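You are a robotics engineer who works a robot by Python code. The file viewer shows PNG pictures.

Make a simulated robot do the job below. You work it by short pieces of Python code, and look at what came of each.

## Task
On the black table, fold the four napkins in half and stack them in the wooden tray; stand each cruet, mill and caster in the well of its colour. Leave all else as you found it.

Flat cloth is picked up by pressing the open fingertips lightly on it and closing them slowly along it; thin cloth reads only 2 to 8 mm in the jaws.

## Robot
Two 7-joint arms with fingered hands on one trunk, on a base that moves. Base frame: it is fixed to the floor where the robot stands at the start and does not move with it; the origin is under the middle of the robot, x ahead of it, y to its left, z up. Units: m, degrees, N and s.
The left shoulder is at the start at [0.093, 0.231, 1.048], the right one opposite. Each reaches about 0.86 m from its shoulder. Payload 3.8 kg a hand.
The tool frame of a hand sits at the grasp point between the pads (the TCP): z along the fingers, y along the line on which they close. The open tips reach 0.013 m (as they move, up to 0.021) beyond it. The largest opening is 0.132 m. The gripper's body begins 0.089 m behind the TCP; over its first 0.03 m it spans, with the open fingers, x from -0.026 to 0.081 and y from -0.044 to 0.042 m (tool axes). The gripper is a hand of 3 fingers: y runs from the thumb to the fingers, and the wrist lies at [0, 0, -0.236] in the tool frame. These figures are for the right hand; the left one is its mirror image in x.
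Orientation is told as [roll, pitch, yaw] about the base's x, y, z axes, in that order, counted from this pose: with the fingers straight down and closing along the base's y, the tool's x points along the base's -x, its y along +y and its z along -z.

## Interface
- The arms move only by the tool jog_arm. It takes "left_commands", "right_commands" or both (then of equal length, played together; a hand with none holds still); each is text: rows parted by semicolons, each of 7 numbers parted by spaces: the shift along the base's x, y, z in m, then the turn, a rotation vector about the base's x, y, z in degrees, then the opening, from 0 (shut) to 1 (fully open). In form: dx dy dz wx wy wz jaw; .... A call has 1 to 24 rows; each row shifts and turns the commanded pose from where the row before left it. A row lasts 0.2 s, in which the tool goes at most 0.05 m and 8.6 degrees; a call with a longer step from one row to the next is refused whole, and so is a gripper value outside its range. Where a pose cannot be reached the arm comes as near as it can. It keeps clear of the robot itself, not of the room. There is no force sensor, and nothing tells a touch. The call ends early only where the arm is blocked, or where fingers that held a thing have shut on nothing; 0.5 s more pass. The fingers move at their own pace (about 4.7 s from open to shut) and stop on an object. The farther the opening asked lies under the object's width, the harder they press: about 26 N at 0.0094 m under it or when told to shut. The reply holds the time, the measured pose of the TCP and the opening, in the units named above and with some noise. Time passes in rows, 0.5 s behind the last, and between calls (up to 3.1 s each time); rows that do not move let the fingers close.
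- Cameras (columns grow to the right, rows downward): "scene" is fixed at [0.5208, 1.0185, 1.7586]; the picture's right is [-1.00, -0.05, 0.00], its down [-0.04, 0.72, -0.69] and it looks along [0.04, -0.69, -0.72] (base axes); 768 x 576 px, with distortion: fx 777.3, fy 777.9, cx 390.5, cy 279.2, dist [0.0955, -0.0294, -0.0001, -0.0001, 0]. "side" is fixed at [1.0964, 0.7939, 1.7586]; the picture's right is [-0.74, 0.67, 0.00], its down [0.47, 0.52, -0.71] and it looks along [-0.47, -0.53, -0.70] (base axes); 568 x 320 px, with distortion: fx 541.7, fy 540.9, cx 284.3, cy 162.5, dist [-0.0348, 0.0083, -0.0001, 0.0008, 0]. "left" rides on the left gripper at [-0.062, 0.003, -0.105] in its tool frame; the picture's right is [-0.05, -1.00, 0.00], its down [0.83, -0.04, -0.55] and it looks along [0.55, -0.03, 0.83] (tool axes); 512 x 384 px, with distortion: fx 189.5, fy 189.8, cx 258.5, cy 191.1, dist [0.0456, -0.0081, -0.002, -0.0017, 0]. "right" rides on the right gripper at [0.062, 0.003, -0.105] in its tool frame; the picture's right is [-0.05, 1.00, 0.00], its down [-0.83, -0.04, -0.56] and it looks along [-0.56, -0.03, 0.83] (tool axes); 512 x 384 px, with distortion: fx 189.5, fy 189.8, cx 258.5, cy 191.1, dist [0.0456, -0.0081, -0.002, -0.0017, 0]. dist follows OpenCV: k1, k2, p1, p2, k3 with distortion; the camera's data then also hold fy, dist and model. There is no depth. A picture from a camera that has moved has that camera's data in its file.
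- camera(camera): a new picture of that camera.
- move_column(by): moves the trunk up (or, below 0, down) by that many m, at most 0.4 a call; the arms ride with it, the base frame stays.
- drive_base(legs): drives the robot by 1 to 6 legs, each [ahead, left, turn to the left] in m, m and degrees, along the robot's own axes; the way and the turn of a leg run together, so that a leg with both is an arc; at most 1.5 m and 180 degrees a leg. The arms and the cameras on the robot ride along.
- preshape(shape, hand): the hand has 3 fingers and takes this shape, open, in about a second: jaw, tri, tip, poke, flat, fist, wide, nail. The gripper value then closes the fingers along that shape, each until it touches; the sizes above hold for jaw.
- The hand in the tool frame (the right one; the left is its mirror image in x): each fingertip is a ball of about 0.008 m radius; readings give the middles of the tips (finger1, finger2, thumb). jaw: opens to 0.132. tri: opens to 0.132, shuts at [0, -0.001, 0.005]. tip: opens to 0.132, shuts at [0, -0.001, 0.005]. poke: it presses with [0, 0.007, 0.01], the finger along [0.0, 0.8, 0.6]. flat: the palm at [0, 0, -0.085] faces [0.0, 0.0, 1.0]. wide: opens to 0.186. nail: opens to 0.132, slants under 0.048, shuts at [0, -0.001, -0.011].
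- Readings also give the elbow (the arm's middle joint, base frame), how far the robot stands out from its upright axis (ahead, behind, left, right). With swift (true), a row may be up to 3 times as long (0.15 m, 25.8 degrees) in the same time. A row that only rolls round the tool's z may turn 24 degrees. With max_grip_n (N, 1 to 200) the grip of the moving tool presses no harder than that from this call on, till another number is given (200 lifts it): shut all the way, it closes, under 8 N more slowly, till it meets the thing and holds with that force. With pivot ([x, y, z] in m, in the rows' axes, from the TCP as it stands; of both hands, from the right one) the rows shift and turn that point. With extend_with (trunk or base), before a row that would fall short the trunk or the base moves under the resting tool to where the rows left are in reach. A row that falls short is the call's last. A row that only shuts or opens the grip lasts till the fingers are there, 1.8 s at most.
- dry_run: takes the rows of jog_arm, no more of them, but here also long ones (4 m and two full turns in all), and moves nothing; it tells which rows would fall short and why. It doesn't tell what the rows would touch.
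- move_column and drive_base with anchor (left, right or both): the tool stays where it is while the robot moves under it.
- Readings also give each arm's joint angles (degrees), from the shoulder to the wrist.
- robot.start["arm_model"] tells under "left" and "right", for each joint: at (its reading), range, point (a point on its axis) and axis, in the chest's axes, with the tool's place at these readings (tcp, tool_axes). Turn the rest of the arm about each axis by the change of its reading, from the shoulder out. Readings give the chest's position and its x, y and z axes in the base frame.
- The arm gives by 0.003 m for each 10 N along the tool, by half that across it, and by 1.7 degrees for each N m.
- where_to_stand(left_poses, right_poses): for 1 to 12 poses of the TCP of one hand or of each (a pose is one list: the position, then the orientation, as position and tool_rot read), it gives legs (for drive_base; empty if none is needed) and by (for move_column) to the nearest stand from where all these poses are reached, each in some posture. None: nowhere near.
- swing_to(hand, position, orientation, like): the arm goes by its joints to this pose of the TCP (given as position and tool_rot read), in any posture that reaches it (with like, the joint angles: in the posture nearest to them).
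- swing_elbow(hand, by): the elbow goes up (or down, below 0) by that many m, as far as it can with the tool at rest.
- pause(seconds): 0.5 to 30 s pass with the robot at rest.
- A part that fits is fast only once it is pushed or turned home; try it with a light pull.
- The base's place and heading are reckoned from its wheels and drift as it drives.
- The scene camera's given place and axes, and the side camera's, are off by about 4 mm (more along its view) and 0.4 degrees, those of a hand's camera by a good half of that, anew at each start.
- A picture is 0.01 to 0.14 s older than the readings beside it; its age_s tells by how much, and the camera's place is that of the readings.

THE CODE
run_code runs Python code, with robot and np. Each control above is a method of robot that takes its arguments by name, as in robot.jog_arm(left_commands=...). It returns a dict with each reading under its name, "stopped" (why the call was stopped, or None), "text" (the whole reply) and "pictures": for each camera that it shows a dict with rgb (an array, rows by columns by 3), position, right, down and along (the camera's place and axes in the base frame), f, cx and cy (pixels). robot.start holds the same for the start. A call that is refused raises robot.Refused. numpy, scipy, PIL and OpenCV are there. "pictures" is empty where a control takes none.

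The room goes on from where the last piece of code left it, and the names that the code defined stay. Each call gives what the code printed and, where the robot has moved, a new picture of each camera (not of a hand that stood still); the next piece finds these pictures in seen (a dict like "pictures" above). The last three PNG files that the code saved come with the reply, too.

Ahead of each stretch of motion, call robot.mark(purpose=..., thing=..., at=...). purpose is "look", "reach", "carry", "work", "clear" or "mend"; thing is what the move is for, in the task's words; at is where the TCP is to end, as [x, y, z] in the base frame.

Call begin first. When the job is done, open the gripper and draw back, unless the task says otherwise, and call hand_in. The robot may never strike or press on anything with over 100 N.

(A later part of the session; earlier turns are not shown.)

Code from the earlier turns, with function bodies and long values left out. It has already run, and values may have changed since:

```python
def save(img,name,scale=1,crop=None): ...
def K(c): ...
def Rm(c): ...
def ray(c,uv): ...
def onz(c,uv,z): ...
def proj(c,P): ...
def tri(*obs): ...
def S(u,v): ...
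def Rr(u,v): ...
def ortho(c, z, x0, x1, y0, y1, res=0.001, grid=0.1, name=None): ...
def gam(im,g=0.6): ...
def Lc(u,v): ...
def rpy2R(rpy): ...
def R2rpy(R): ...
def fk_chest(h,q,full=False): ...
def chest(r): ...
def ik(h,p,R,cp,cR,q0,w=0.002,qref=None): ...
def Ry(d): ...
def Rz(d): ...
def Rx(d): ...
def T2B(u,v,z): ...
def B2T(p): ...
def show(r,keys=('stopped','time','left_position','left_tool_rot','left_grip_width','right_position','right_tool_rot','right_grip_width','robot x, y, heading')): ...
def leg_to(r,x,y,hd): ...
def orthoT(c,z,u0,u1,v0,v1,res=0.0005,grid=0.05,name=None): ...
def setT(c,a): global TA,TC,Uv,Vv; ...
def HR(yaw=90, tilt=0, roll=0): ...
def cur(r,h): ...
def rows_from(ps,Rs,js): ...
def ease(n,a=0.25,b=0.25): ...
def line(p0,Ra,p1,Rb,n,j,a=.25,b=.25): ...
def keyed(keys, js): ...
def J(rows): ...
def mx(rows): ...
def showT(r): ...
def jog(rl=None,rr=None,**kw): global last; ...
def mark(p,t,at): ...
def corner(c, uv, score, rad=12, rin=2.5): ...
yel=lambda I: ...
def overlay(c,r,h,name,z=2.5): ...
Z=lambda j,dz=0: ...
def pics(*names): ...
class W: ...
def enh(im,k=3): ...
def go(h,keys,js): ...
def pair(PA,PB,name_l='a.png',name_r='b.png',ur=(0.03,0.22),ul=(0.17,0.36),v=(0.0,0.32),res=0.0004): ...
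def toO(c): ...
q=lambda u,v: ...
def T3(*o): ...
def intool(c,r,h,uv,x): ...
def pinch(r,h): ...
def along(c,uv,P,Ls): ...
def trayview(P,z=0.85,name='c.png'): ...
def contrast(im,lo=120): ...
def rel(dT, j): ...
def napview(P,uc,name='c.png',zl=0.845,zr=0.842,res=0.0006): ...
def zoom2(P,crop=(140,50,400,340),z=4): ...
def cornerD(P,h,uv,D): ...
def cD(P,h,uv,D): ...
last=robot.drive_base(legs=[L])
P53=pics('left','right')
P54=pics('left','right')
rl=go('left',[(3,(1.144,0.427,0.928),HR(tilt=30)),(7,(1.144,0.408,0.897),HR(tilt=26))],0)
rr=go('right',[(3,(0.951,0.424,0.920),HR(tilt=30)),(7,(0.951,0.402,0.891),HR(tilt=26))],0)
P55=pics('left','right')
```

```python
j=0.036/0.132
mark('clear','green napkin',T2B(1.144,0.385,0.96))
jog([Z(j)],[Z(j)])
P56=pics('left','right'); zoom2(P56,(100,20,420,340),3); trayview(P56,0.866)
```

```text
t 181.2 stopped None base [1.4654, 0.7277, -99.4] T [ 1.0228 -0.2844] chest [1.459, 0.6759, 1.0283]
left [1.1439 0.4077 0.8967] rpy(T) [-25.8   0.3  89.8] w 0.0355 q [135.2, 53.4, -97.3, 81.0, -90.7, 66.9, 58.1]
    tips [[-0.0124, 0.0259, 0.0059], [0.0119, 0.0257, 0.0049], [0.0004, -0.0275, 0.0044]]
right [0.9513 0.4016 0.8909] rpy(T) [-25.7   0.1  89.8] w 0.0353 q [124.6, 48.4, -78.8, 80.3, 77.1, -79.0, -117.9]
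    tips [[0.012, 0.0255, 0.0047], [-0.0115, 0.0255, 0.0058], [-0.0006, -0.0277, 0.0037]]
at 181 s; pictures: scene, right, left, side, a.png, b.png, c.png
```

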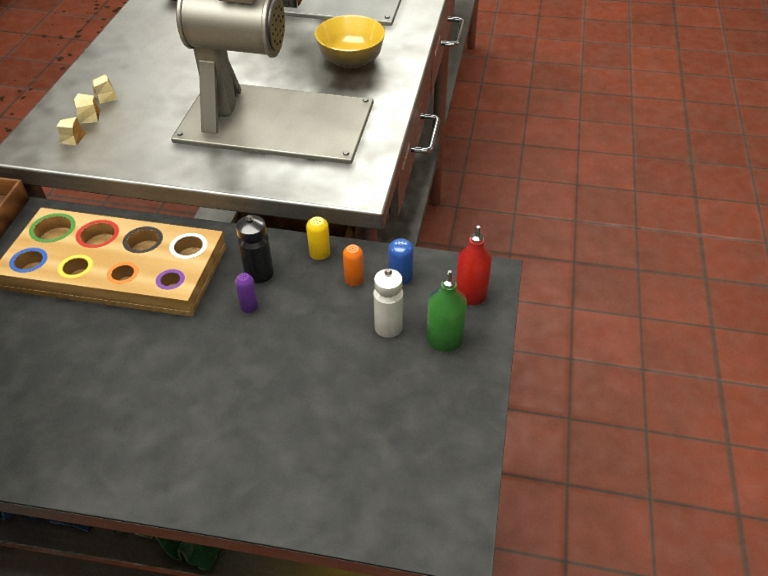

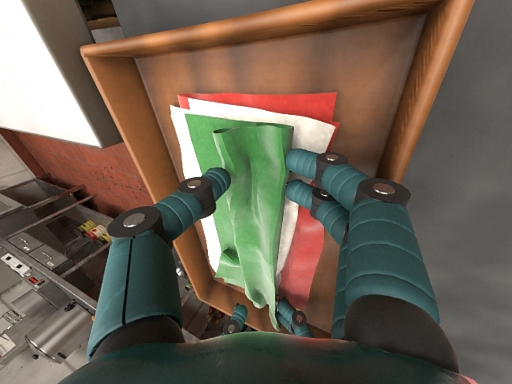

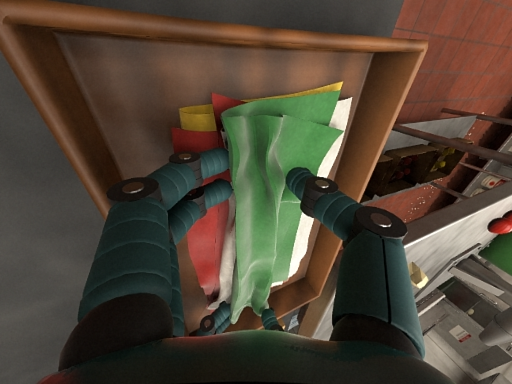

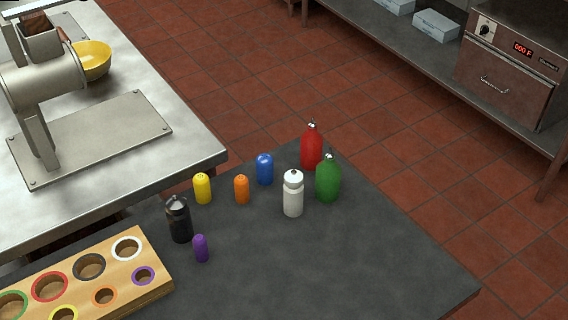

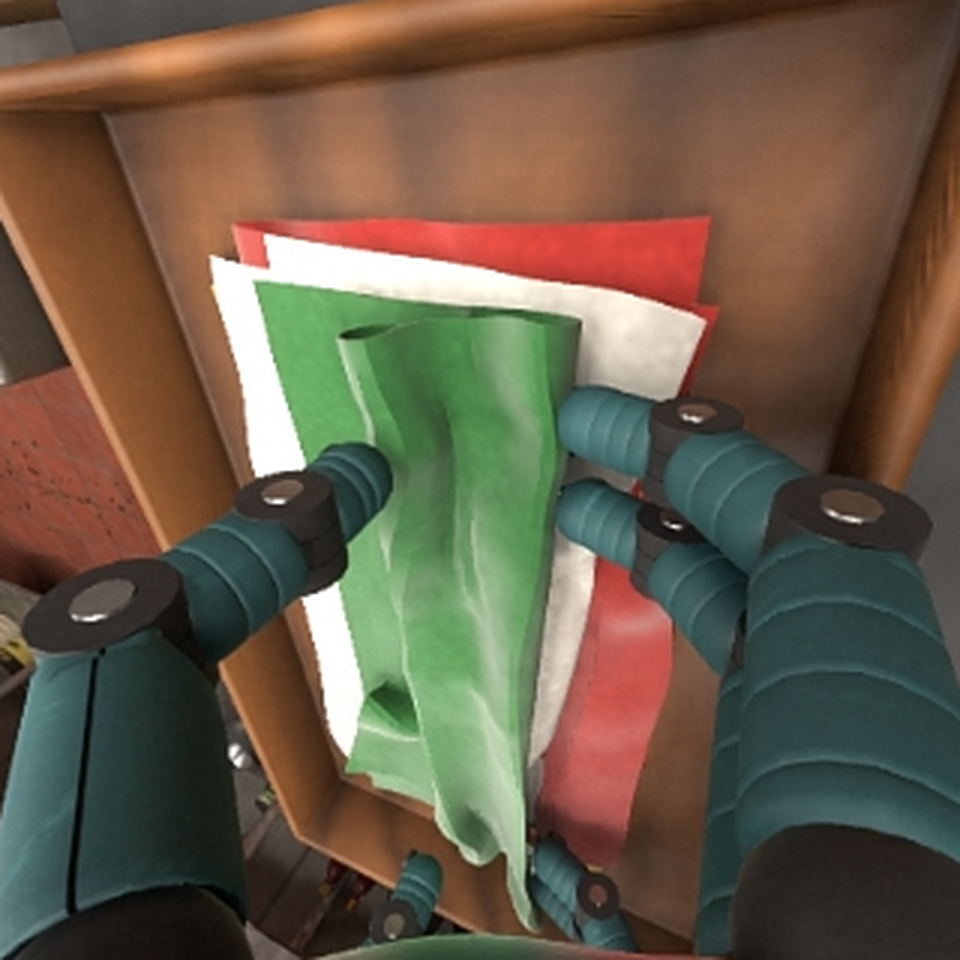

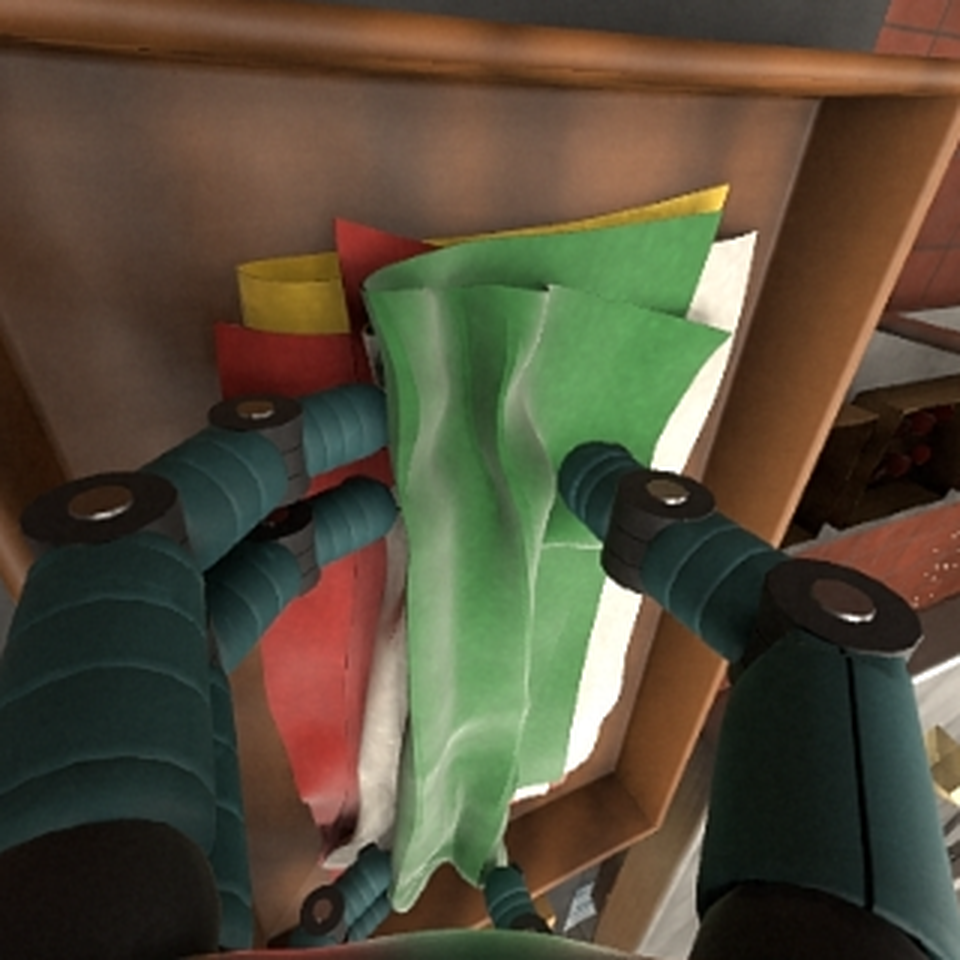

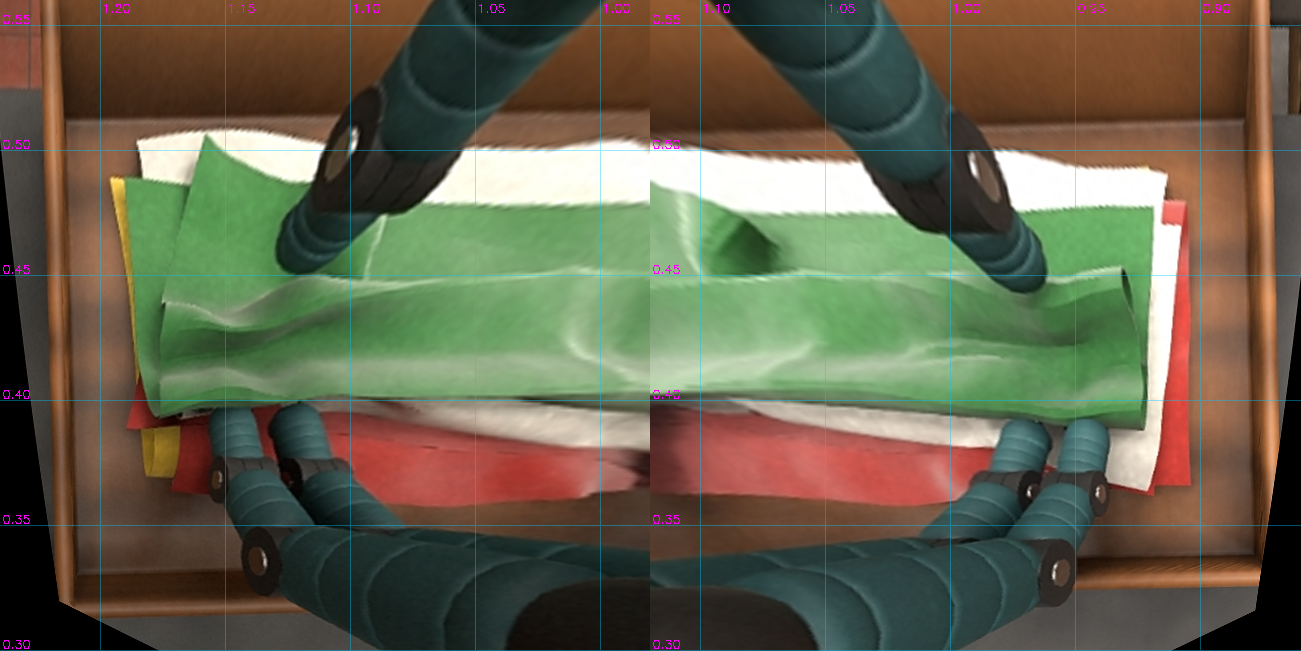

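```python
P57=pics('left','right')
print('L back ridge',T3((P56['left'],(282.7,115.3)),(P56['right'],(259.3,308.7))))
print('R back ridge',T3((P56['right'],(213.3,132.3)),(P56['left'],(260,316))))
print('L front',T3((P56['left'],(224,117)),(P56['right'],(276.5,330))))
print('R front',T3((P56['right'],(291,127)),(P56['left'],(233.5,324))))
save(P57['left']['rgb'],'a.png',6,(200,70,360,200));save(P57['right']['rgb'],'b.png',6,(170,90,330,220))
```

```text
L back ridge (array([1.1772, 0.4288, 0.8726]), np.float64(0.0051))
R back ridge (array([0.9225, 0.4286, 0.8895]), np.float64(0.003))
L front (array([1.1798, 0.3923, 0.882 ]), np.float64(0.0016))
R front (array([0.9195, 0.3886, 0.8793]), np.float64(0.0029))
at 181 s; pictures: a.png, b.png
```

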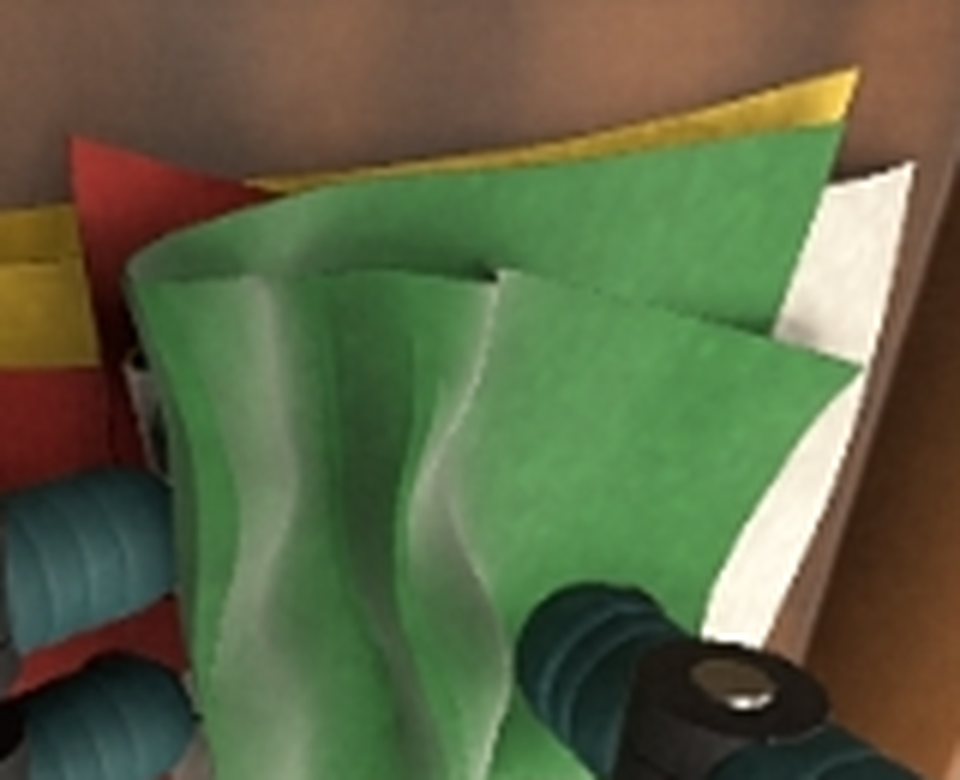

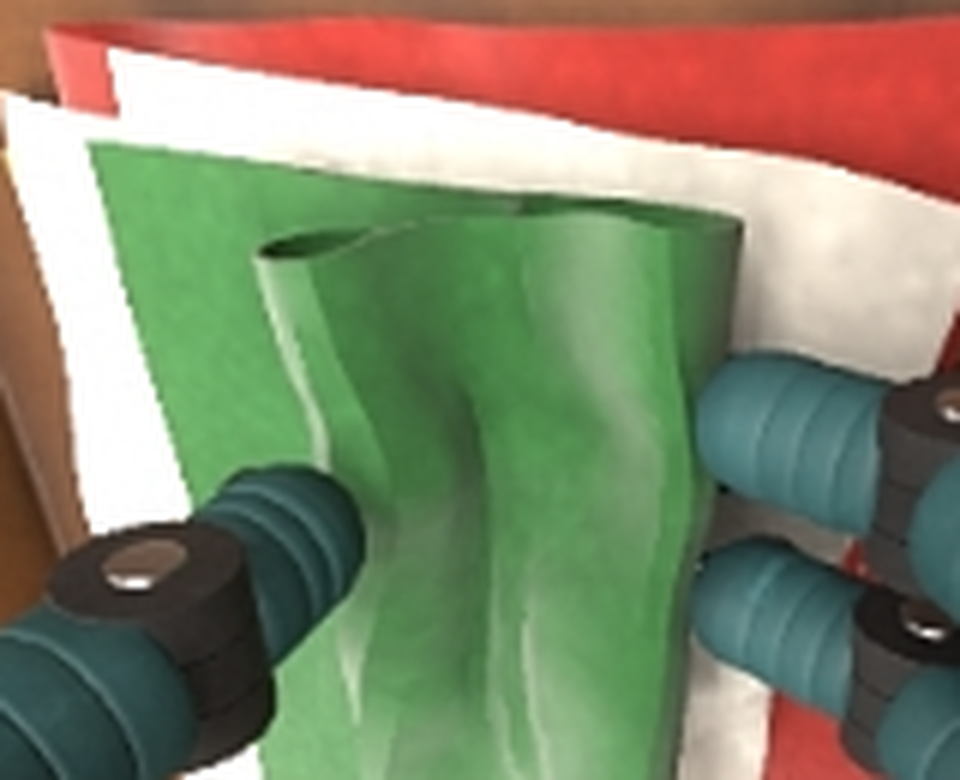

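```python
rl=go('left',[(3,(1.144,0.392,0.894),HR(tilt=13)),(7,(1.144,0.374,0.897),HR(tilt=-3)),(10,(1.144,0.355,0.915),HR(tilt=-3)),(14,(1.144,0.355,0.965),HR(tilt=0))],j)
rr=go('right',[(3,(0.951,0.388,0.889),HR(tilt=13)),(7,(0.951,0.374,0.893),HR(tilt=-3)),(10,(0.951,0.355,0.911),HR(tilt=-3)),(14,(0.951,0.355,0.961),HR(tilt=0))],j)
print(mx(rl),mx(rr))
d=robot.dry_run(left_commands=J(rl),right_commands=J(rr));print(d['text'][:200])
if 'every row is in reach' in d['text']:
    mark('work','green napkin',T2B(1.144,0.355,0.965))
    jog(rl,rr)
    P58=pics('left','right'); zoom2(P58,(100,20,420,340),3); trayview(P58,0.866)
```

```text
(14, np.float64(0.0167), np.float64(5.25)) (14, np.float64(0.0167), np.float64(5.24))
every row is in reach
left fingertips at the last pose, as now bent (base frame): [[1.492, 0.101, 0.96], [1.468, 0.105, 0.96], [1.471, 0.05, 0.961]]
right fingertips at the last pose, as now bent (bas
t 184.6 stopped None base [1.4654, 0.7277, -99.4] T [ 1.0228 -0.2844] chest [1.4586, 0.6761, 1.0291]
left [1.1436 0.3545 0.9643] rpy(T) [-0.1 -0.2 90.1] w 0.0358 q [138.6, 44.5, -90.9, 55.3, -68.7, 96.7, 39.9]
    tips [[-0.0119, 0.0254, 0.0051], [0.0119, 0.0257, 0.0049], [0.0004, -0.0275, 0.0044]]
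right [0.9507 0.3552 0.9614] rpy(T) [ 0.  -0.3 89.9] w 0.0355 q [131.9, 38.9, -73.5, 52.1, 98.1, -103.5, -135.6]
    tips [[0.012, 0.0255, 0.0047], [-0.0118, 0.0261, 0.0051], [0.0001, -0.0268, 0.0038]]
at 185 s; pictures: scene, right, left, side, a.png, b.png, c.png
```

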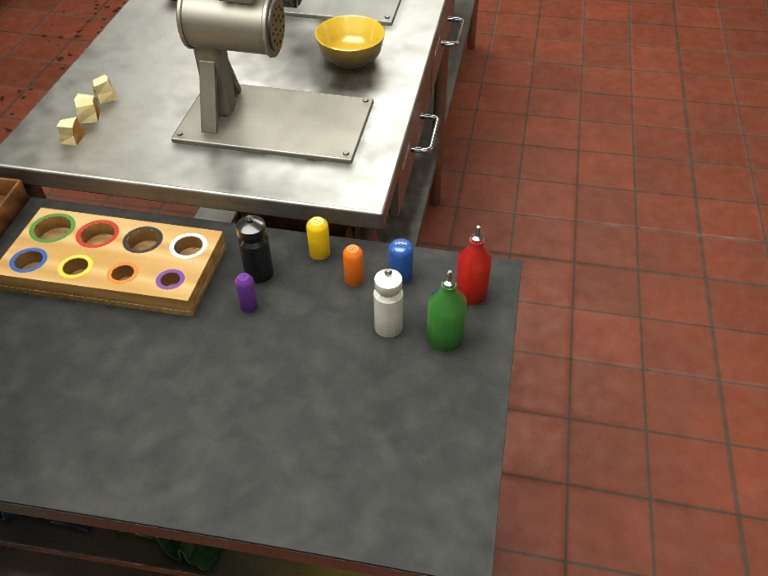

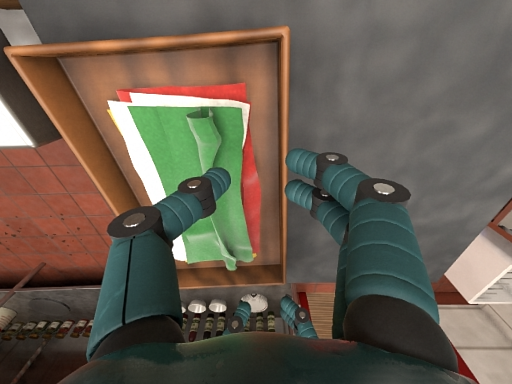

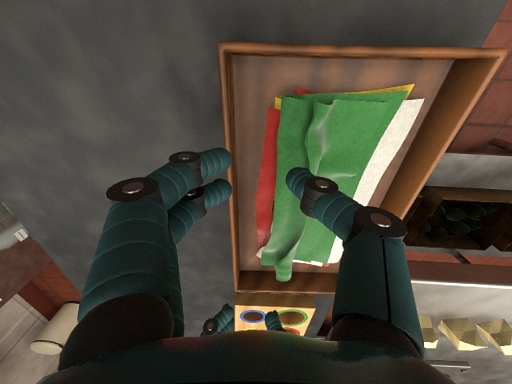

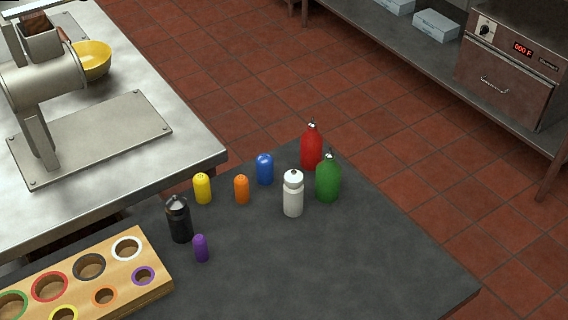

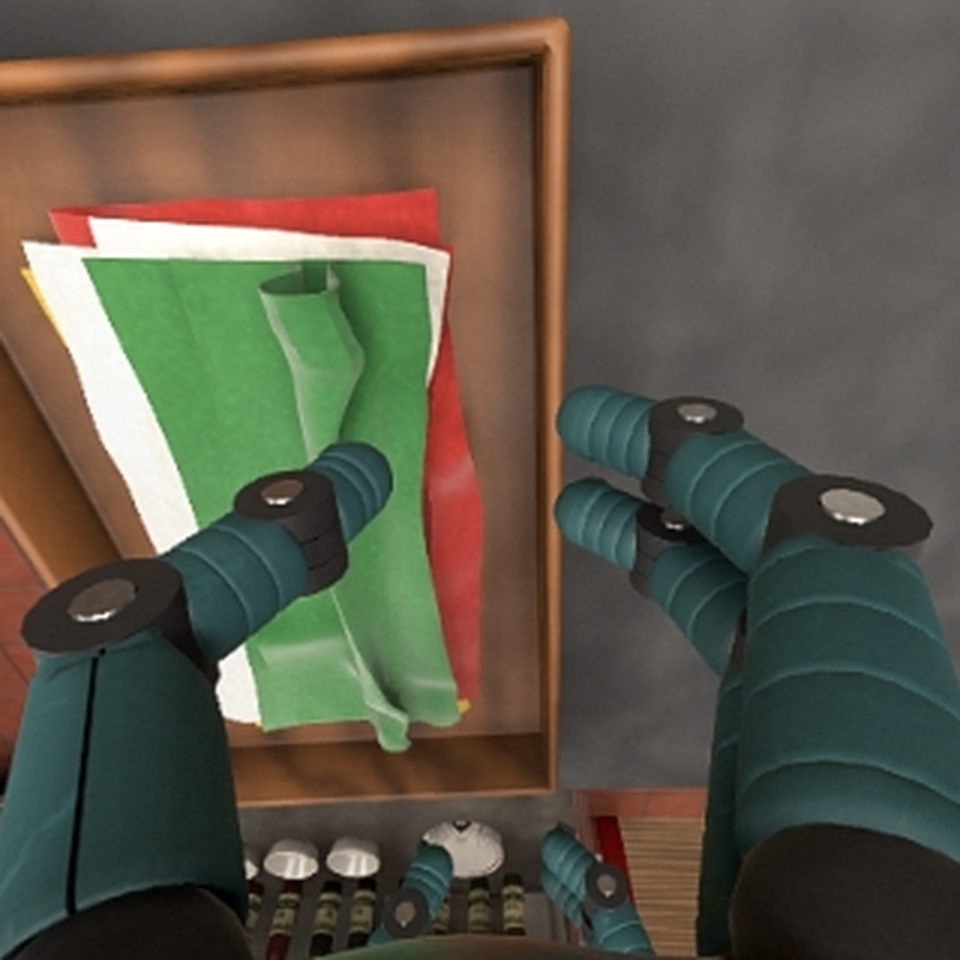

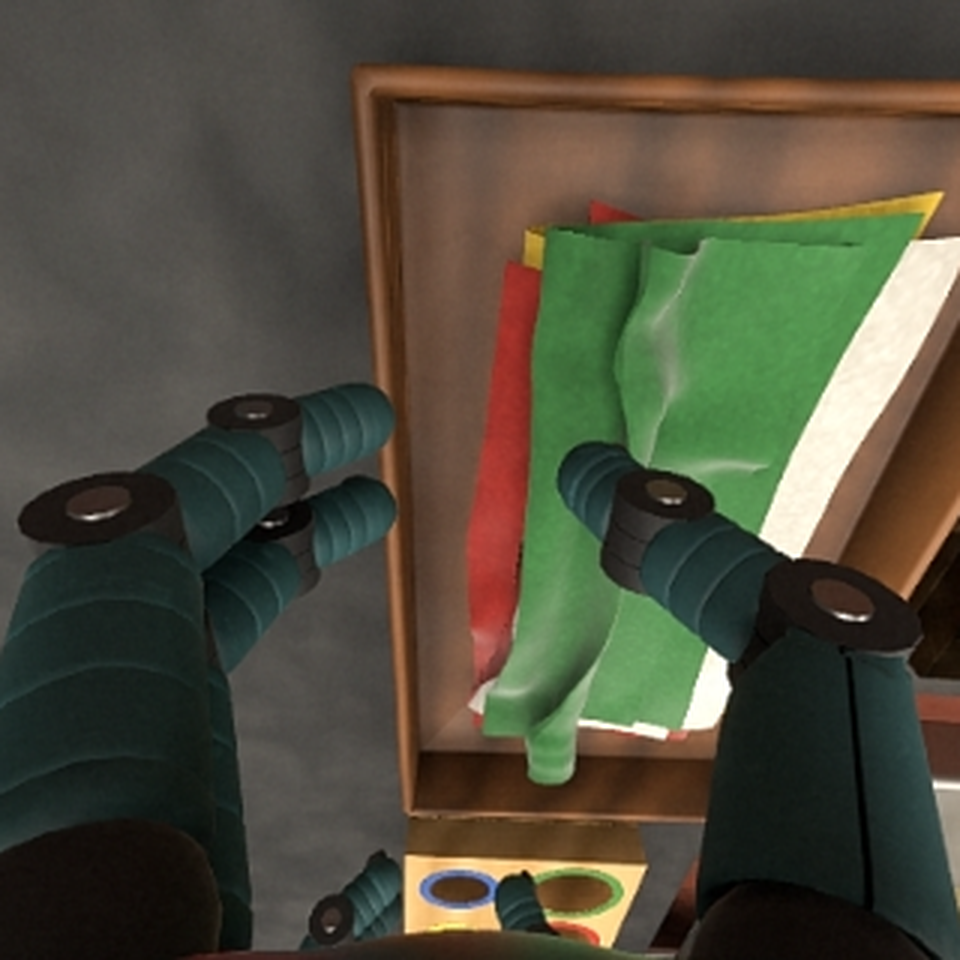

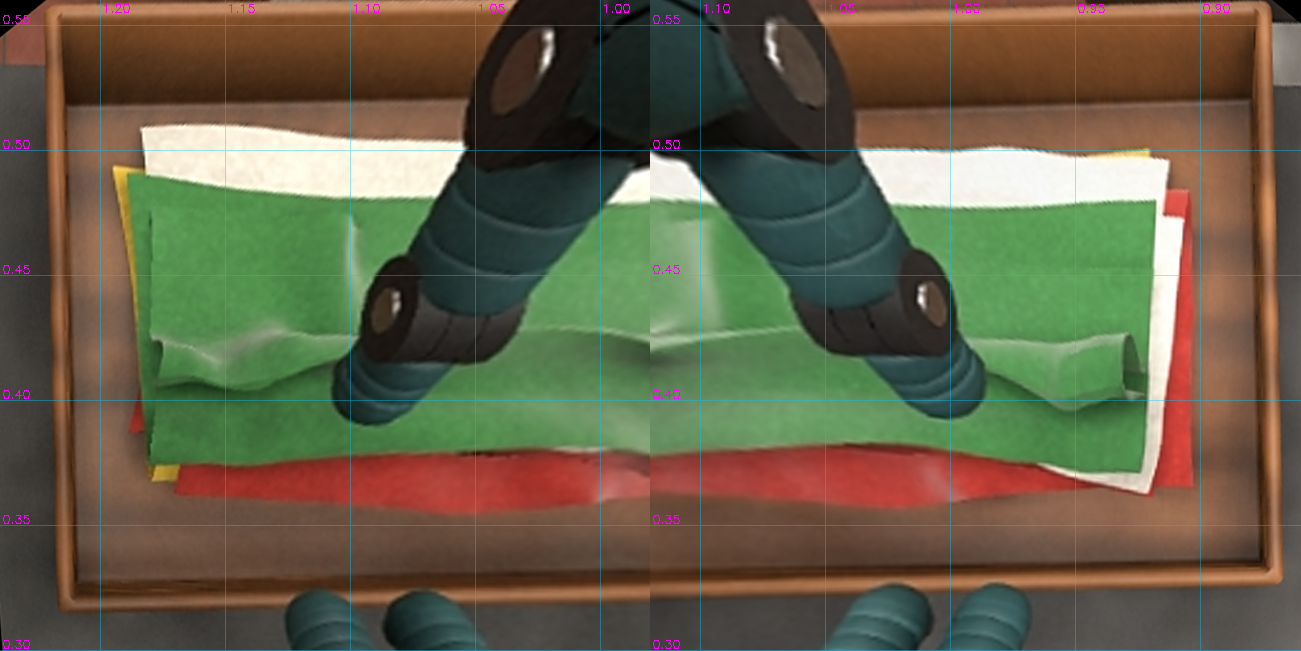

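```python
rl=go('left',[(4,(1.128,0.418,0.925),HR(tilt=3)),(9,(1.125,0.423,0.871),HR(tilt=3))],j)
rr=go('right',[(4,(0.972,0.414,0.921),HR(tilt=3)),(9,(0.975,0.418,0.8665),HR(tilt=3))],j)
print(mx(rl),mx(rr))
d=robot.dry_run(left_commands=J(rl),right_commands=J(rr));print(d['text'][:600])
```

```text
(9, np.float64(0.0258), np.float64(1.0)) (9, np.float64(0.0251), np.float64(1.04))
every row is in reach
left fingertips at the last pose, as now bent (base frame): [[1.462, 0.036, 0.865], [1.438, 0.04, 0.865], [1.441, -0.014, 0.869]]
right fingertips at the last pose, as now bent (base frame): [[1.291, 0.071, 0.86], [1.315, 0.067, 0.86], [1.294, 0.017, 0.864]]
at 185 s; pictures: scene, side
```

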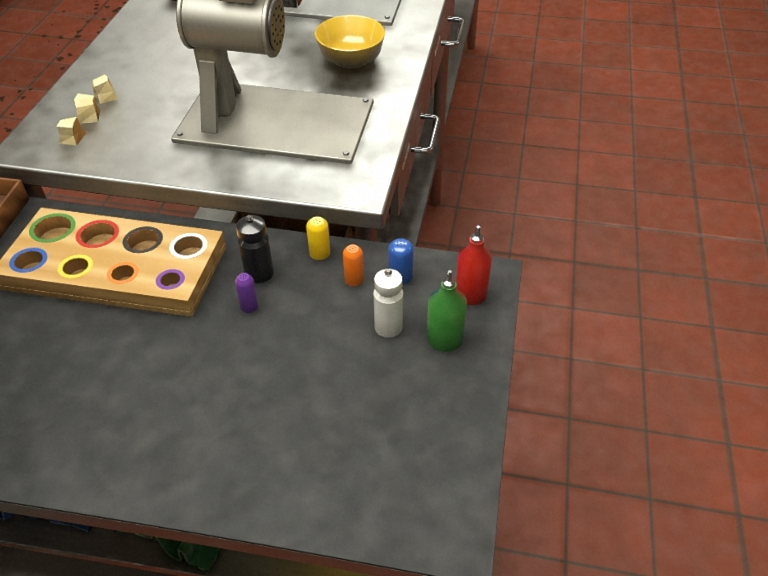

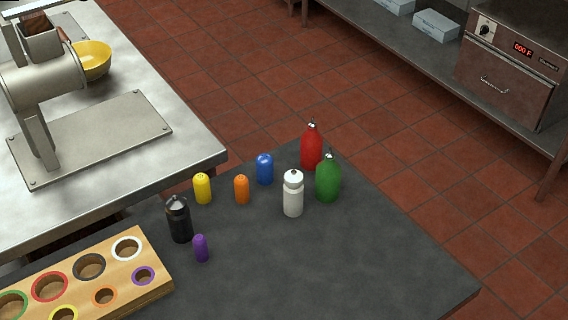

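```python
rl=go('left',[(4,(1.128,0.418,0.922),HR(tilt=0.5)),(9,(1.125,0.423,0.872),HR(tilt=0.5))],j)
rr=go('right',[(4,(0.972,0.414,0.918),HR(tilt=0.5)),(9,(0.975,0.418,0.8675),HR(tilt=0.5))],j)
mark('mend','green napkin',T2B(1.125,0.423,0.872))
jog(rl,rr)
print(B2T(last['left_position'])[2]-0.872,B2T(last['right_position'])[2]-0.8675)
P59=pics('left','right'); zoom2(P59,(100,20,420,340),3); trayview(P59,0.862)
```

```text
t 186.1 stopped None base [1.4654, 0.7277, -99.4] T [ 1.0228 -0.2844] chest [1.4591, 0.6761, 1.0296]
left [1.131  0.4092 0.9312] rpy(T) [-0.3 -0.1 90.1] w 0.0358 q [134.3, 21.4, -92.5, 9.6, -71.6, 100.0, 17.0]
    tips [[-0.0119, 0.0254, 0.0051], [0.0119, 0.0257, 0.0049], [0.0004, -0.0275, 0.0044]]
right [0.9682 0.403  0.9295] rpy(T) [-0.6  0.1 90. ] w 0.0355 q [133.8, 18.5, -78.3, 11.2, 95.1, -100.6, -157.4]
    tips [[0.012, 0.0255, 0.0047], [-0.0118, 0.0261, 0.0051], [0.0001, -0.0268, 0.0038]]
0.05920000000000003 0.061999999999999944
at 186 s; pictures: scene, right, left, side, a.png, b.png, c.png
```

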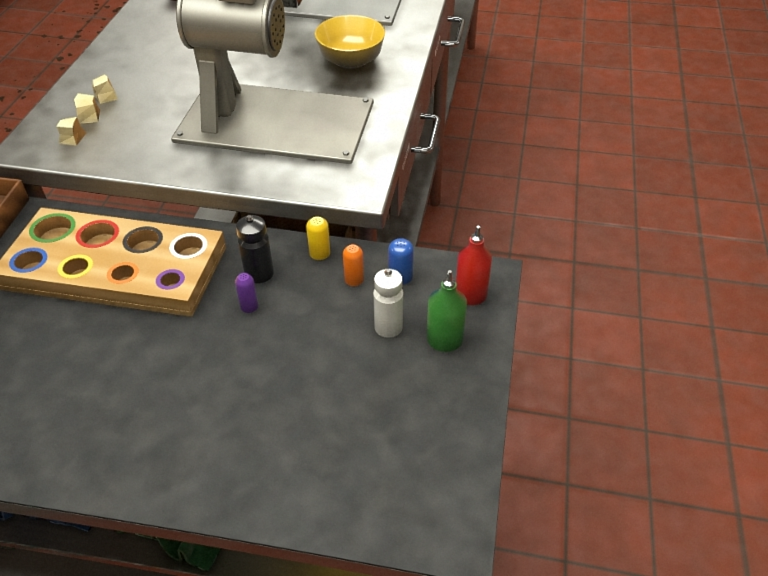

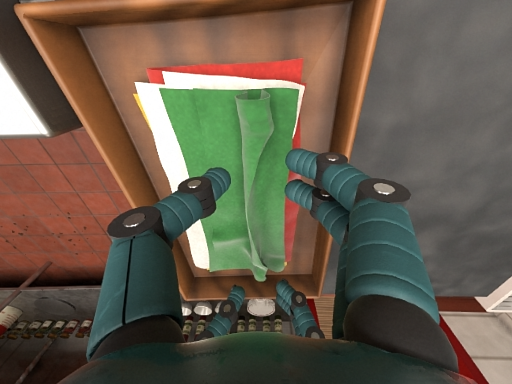

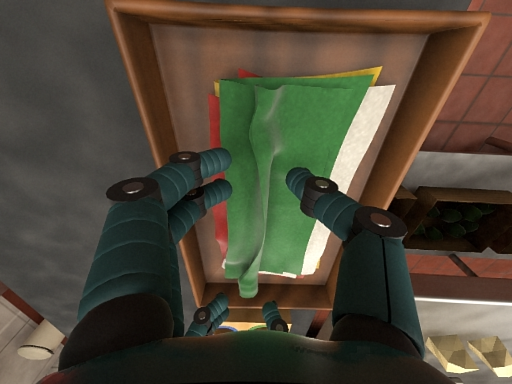

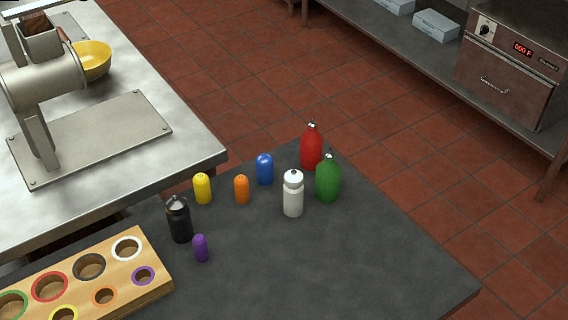

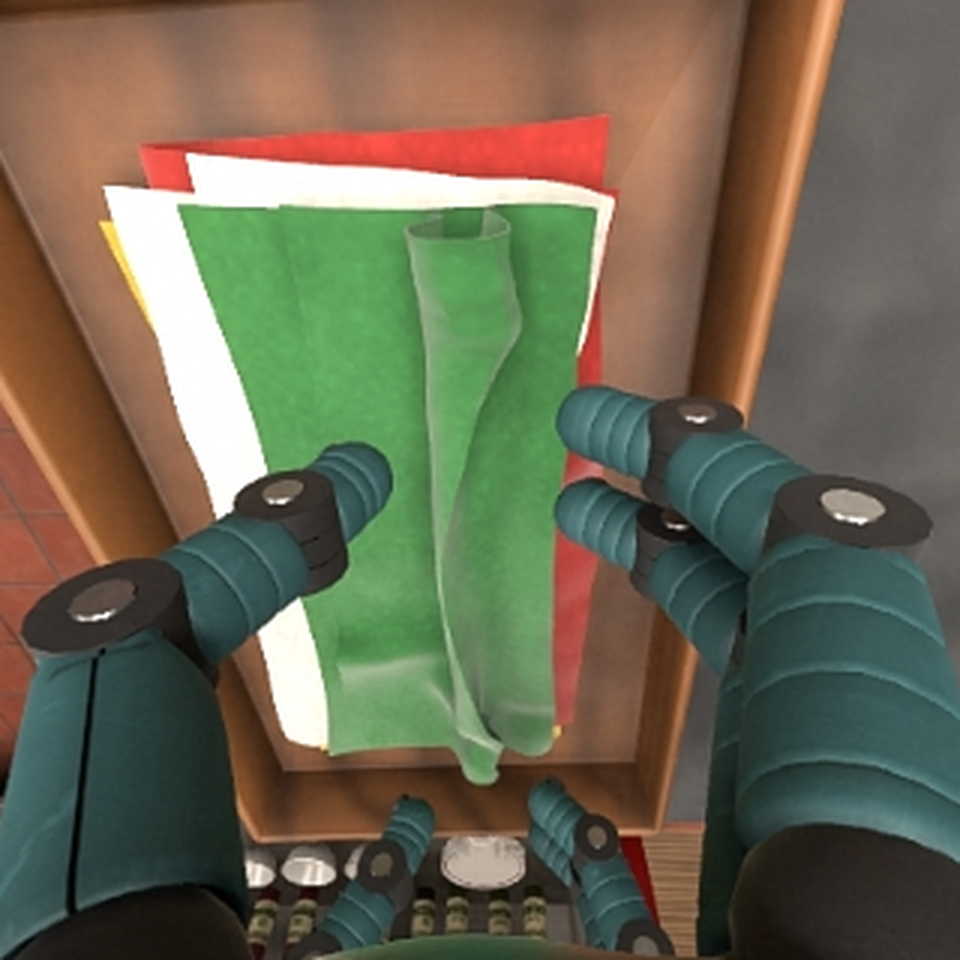

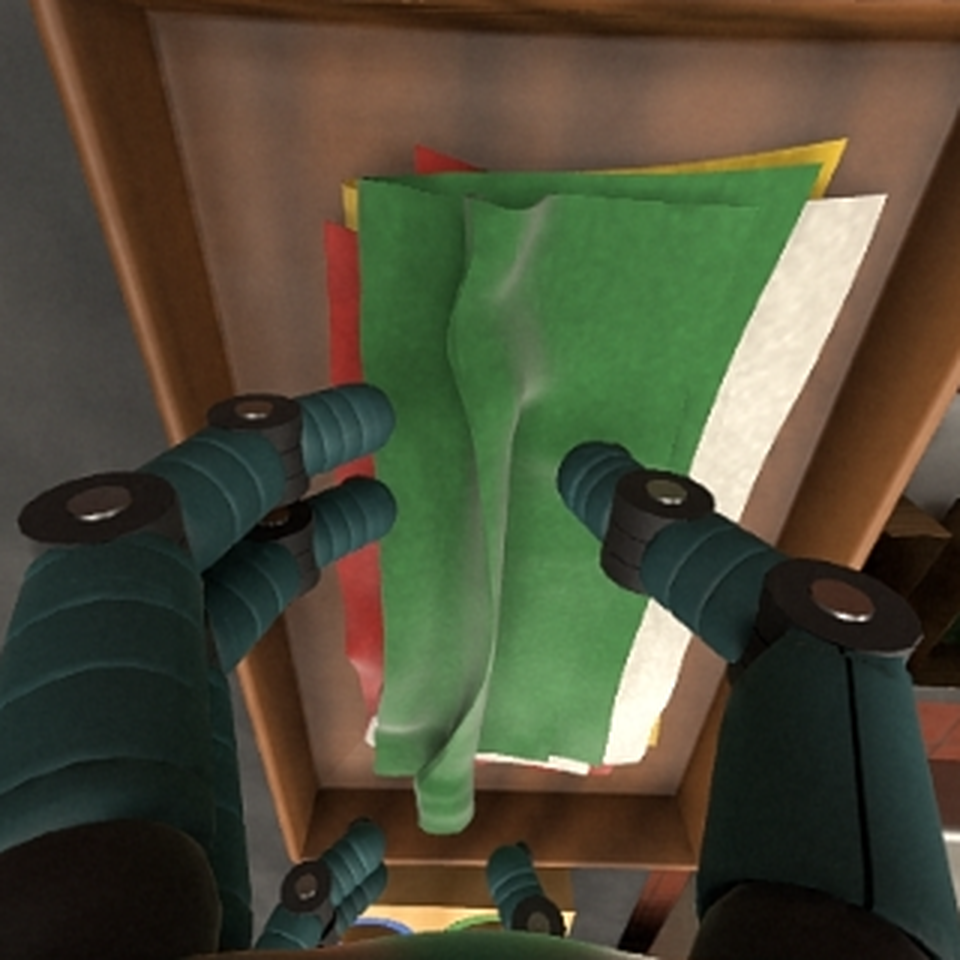

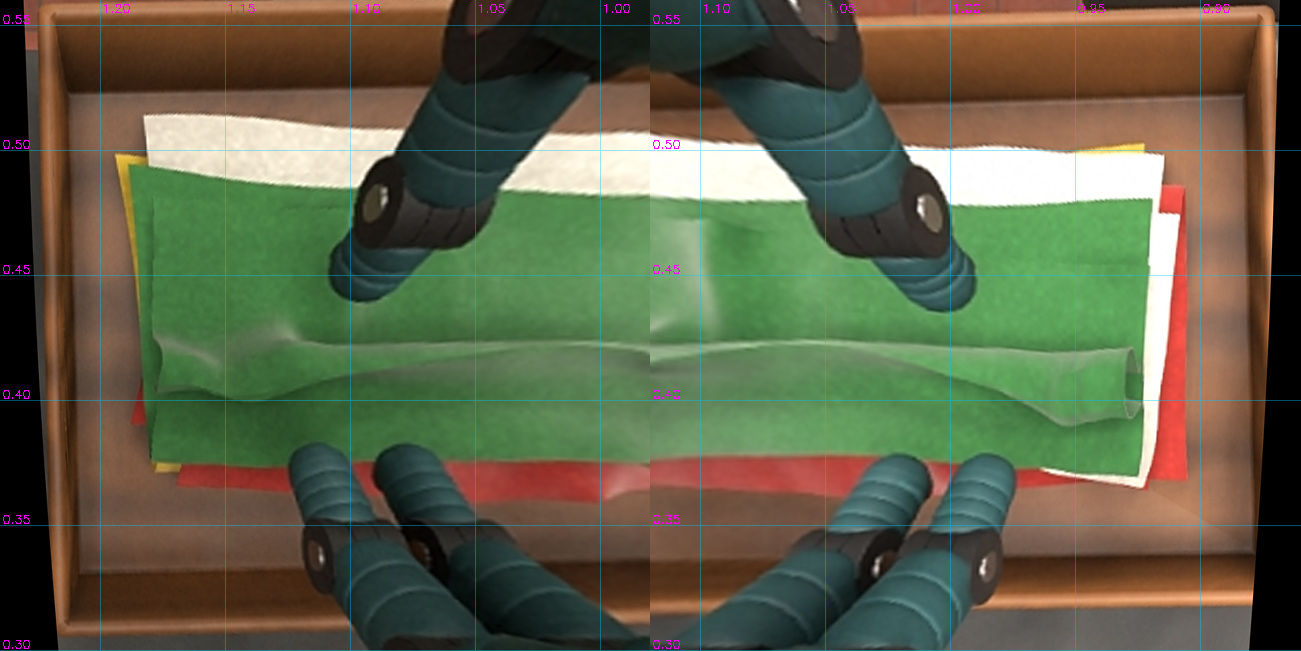

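```python
print(last['text'])
for k in last:
    if 'stand' in k or 'out' in k: print(k,last[k])
```

```text
time: 186.1
left_position: [1.4539, 0.0258, 0.9312]
left_tool_rot: [-0.3, -0.1, -9.7]
left_grip_width: 0.0358
left_shape: jaw
left_fingertips: [[-0.0119, 0.0254, 0.0051], [0.0119, 0.0257, 0.0049], [0.0004, -0.0275, 0.0044]]
left_joint angles: [134.3, 21.4, -92.5, 9.6, -71.6, 100.0, 17.0]
left_elbow: [1.5601, 0.299, 1.1061]
left hand out of reach, approached as far as the arm can: row 4 (row 4: the arm is stretched; short by 0.013 m and 0.0 degrees)
right_position: [1.2946, 0.0596, 0.9295]
right_tool_rot: [-0.6, 0.1, -9.8]
right_grip_width: 0.0355
right_shape: jaw
right_fingertips: [[0.012, 0.0255, 0.0047], [-0.0118, 0.0261, 0.0051], [0.0001, -0.0268, 0.0038]]
right_joint angles: [133.8, 18.5, -78.3, 11.2, 95.1, -100.6, -157.4]
right_elbow: [1.259, 0.3529, 1.1058]
right hand out of reach, approached as far as the arm can: row 4 (row 4: the arm is stretched; short by 0.016 m and 0.0 degrees)
left joints allow a turn about the tool's z of: [190.0, -150.0]
right joints allow a turn about the tool's z of: [330.0, -20.0]
trunk travel left (down, up): [-0.329, 0.152]
robot x, y, heading: [1.4654, 0.7277, -99.4]
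stands out: [0.76, 0.28, 0.3, 0.31]
chest position: [1.4591, 0.6761, 1.0296]
chest axes: [[-0.1394, -0.8493, -0.5091], [0.9868, -0.1618, -0.0002], [-0.0822, -0.5025, 0.8607]]
left hand out of reach, approached as far as the arm can row 4 (row 4: the arm is stretched; short by 0.013 m and 0.0 degrees)
right hand out of reach, approached as far as the arm can row 4 (row 4: the arm is stretched; short by 0.016 m and 0.0 degrees)
left joints allow a turn about the tool's z of [190.0, -150.0]
right joints allow a turn about the tool's z of [330.0, -20.0]
stands out [0.76, 0.28, 0.3, 0.31]
at 186 s; pictures: none, as the robot has not moved
```

```python
for tl in (0.5,1.5):
    rl=go('left',[(7,(1.125,0.421,0.872),HR(tilt=tl))],j)
    rr=go('right',[(7,(0.975,0.417,0.8675),HR(tilt=tl))],j)
    d=robot.dry_run(left_commands=J(rl),right_commands=J(rr));print(d['text'][:1200])
```

```text
right hand would fall short: row 4, 7 (row 4: the arm is stretched; short by 0.007 m and 0.0 degrees; no clear posture reaches the last pose from here; it does with the base 0.1 m ahead and 0.0 to the left; it does with the tool turned by [-15.0, 3.0, 0.0] degrees about the base axes; with extend_with the robot looks for a place from which the rows are in reach)
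left fingertips at the last pose, as now bent (base frame): [[1.462, 0.038, 0.867], [1.438, 0.042, 0.867], [1.441, -0.012, 0.869]]
right fingertips at the last pose, as now bent (base frame): [[1.291, 0.072, 0.862], [1.315, 0.068, 0.862], [1.294, 0.018, 0.864]]
every row is in reach
left fingertips at the last pose, as now bent (base frame): [[1.462, 0.038, 0.866], [1.438, 0.042, 0.867], [1.441, -0.012, 0.869]]
right fingertips at the last pose, as now bent (base frame): [[1.291, 0.072, 0.862], [1.315, 0.068, 0.862], [1.294, 0.018, 0.864]]
at 186 s; pictures: scene, side
```

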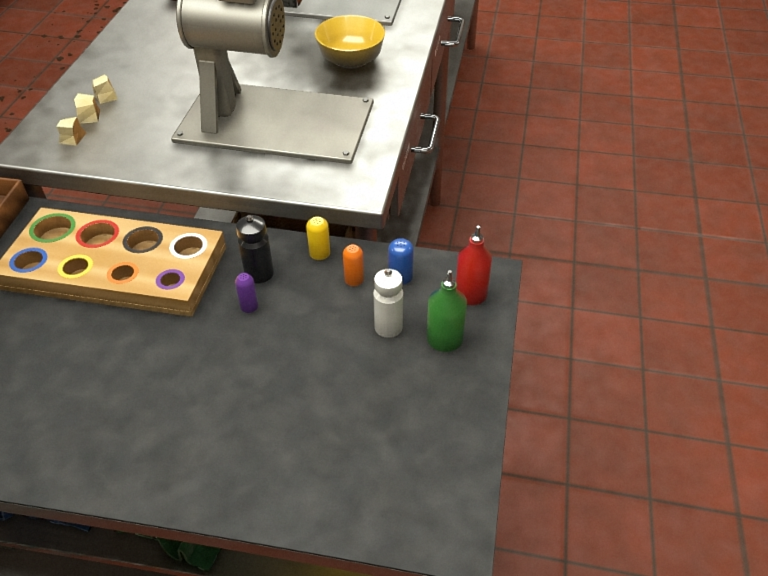

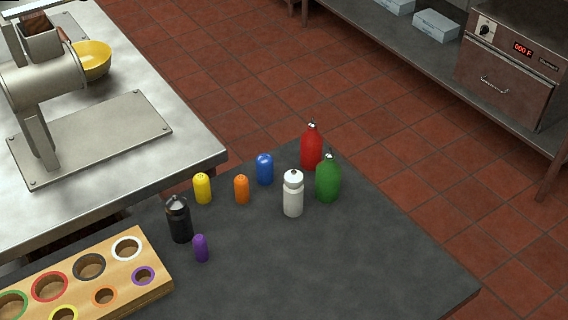

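```python
last=robot.drive_base(legs=[[0.015,0,0]]); showT(last)
rl=go('left',[(7,(1.125,0.422,0.872),HR(tilt=1))],j)
rr=go('right',[(7,(0.975,0.417,0.8675),HR(tilt=1))],j)
d=robot.dry_run(left_commands=J(rl),right_commands=J(rr));print(d['text'][:300])
if 'every row is in reach' in d['text']:
    jog(rl,rr)
    print(B2T(last['left_position'])[2]-0.872,B2T(last['right_position'])[2]-0.8675)
P59=pics('left','right'); zoom2(P59,(100,20,420,340),3); trayview(P59,0.862)
```

```text
t 187.2 stopped None base [1.4672, 0.7126, -99.4] T [ 1.0272 -0.2698] chest [1.4567, 0.6611, 1.0291]
left [1.1315 0.425  0.9314] rpy(T) [-0.4 -0.1 90.1] w 0.0358 q [134.4, 21.0, -92.5, 8.8, -71.7, 100.1, 16.6]
    tips [[-0.0119, 0.0254, 0.0051], [0.0119, 0.0257, 0.0049], [0.0004, -0.0275, 0.0044]]
right [0.968  0.4184 0.9287] rpy(T) [-0.6  0.1 89.9] w 0.0355 q [133.8, 18.6, -78.3, 11.3, 95.1, -100.5, -157.3]
    tips [[0.012, 0.0255, 0.0047], [-0.0118, 0.0261, 0.0051], [0.0001, -0.0268, 0.0038]]
every row is in reach
left fingertips at the last pose, as now bent (base frame): [[1.462, 0.038, 0.867], [1.439, 0.043, 0.867], [1.441, -0.012, 0.869]]
right fingertips at the last pose, as now bent (base frame): [[1.292, 0.073, 0.862], [1.315, 0.069, 0.862], [1.294, 0.018, 0.864]]
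t 189.0 stopped None base [1.4672, 0.7125, -99.4] T [ 1.0272 -0.2697] chest [1.4566, 0.662, 1.0296]
left [1.1248 0.4213 0.872 ] rpy(T) [-0.9  0.1 90.1] w 0.0358 q [129.8, 31.5, -92.3, 34.9, -71.8, 90.1, 30.1]
    tips [[-0.0119, 0.0254, 0.0051], [0.0119, 0.0257, 0.0049], [0.0004, -0.0275, 0.0044]]
right [0.9752 0.4164 0.8678] rpy(T) [-0.9  0.  90. ] w 0.0355 q [126.4, 25.5, -76.8, 31.0, 93.6, -94.5, -146.4]
    tips [[0.012, 0.0255, 0.0047], [-0.0118, 0.0261, 0.0051], [0.0001, -0.0268, 0.0038]]
0.0 0.00029999999999996696
at 189 s; pictures: scene, right, left, side, a.png, b.png, c.png
```

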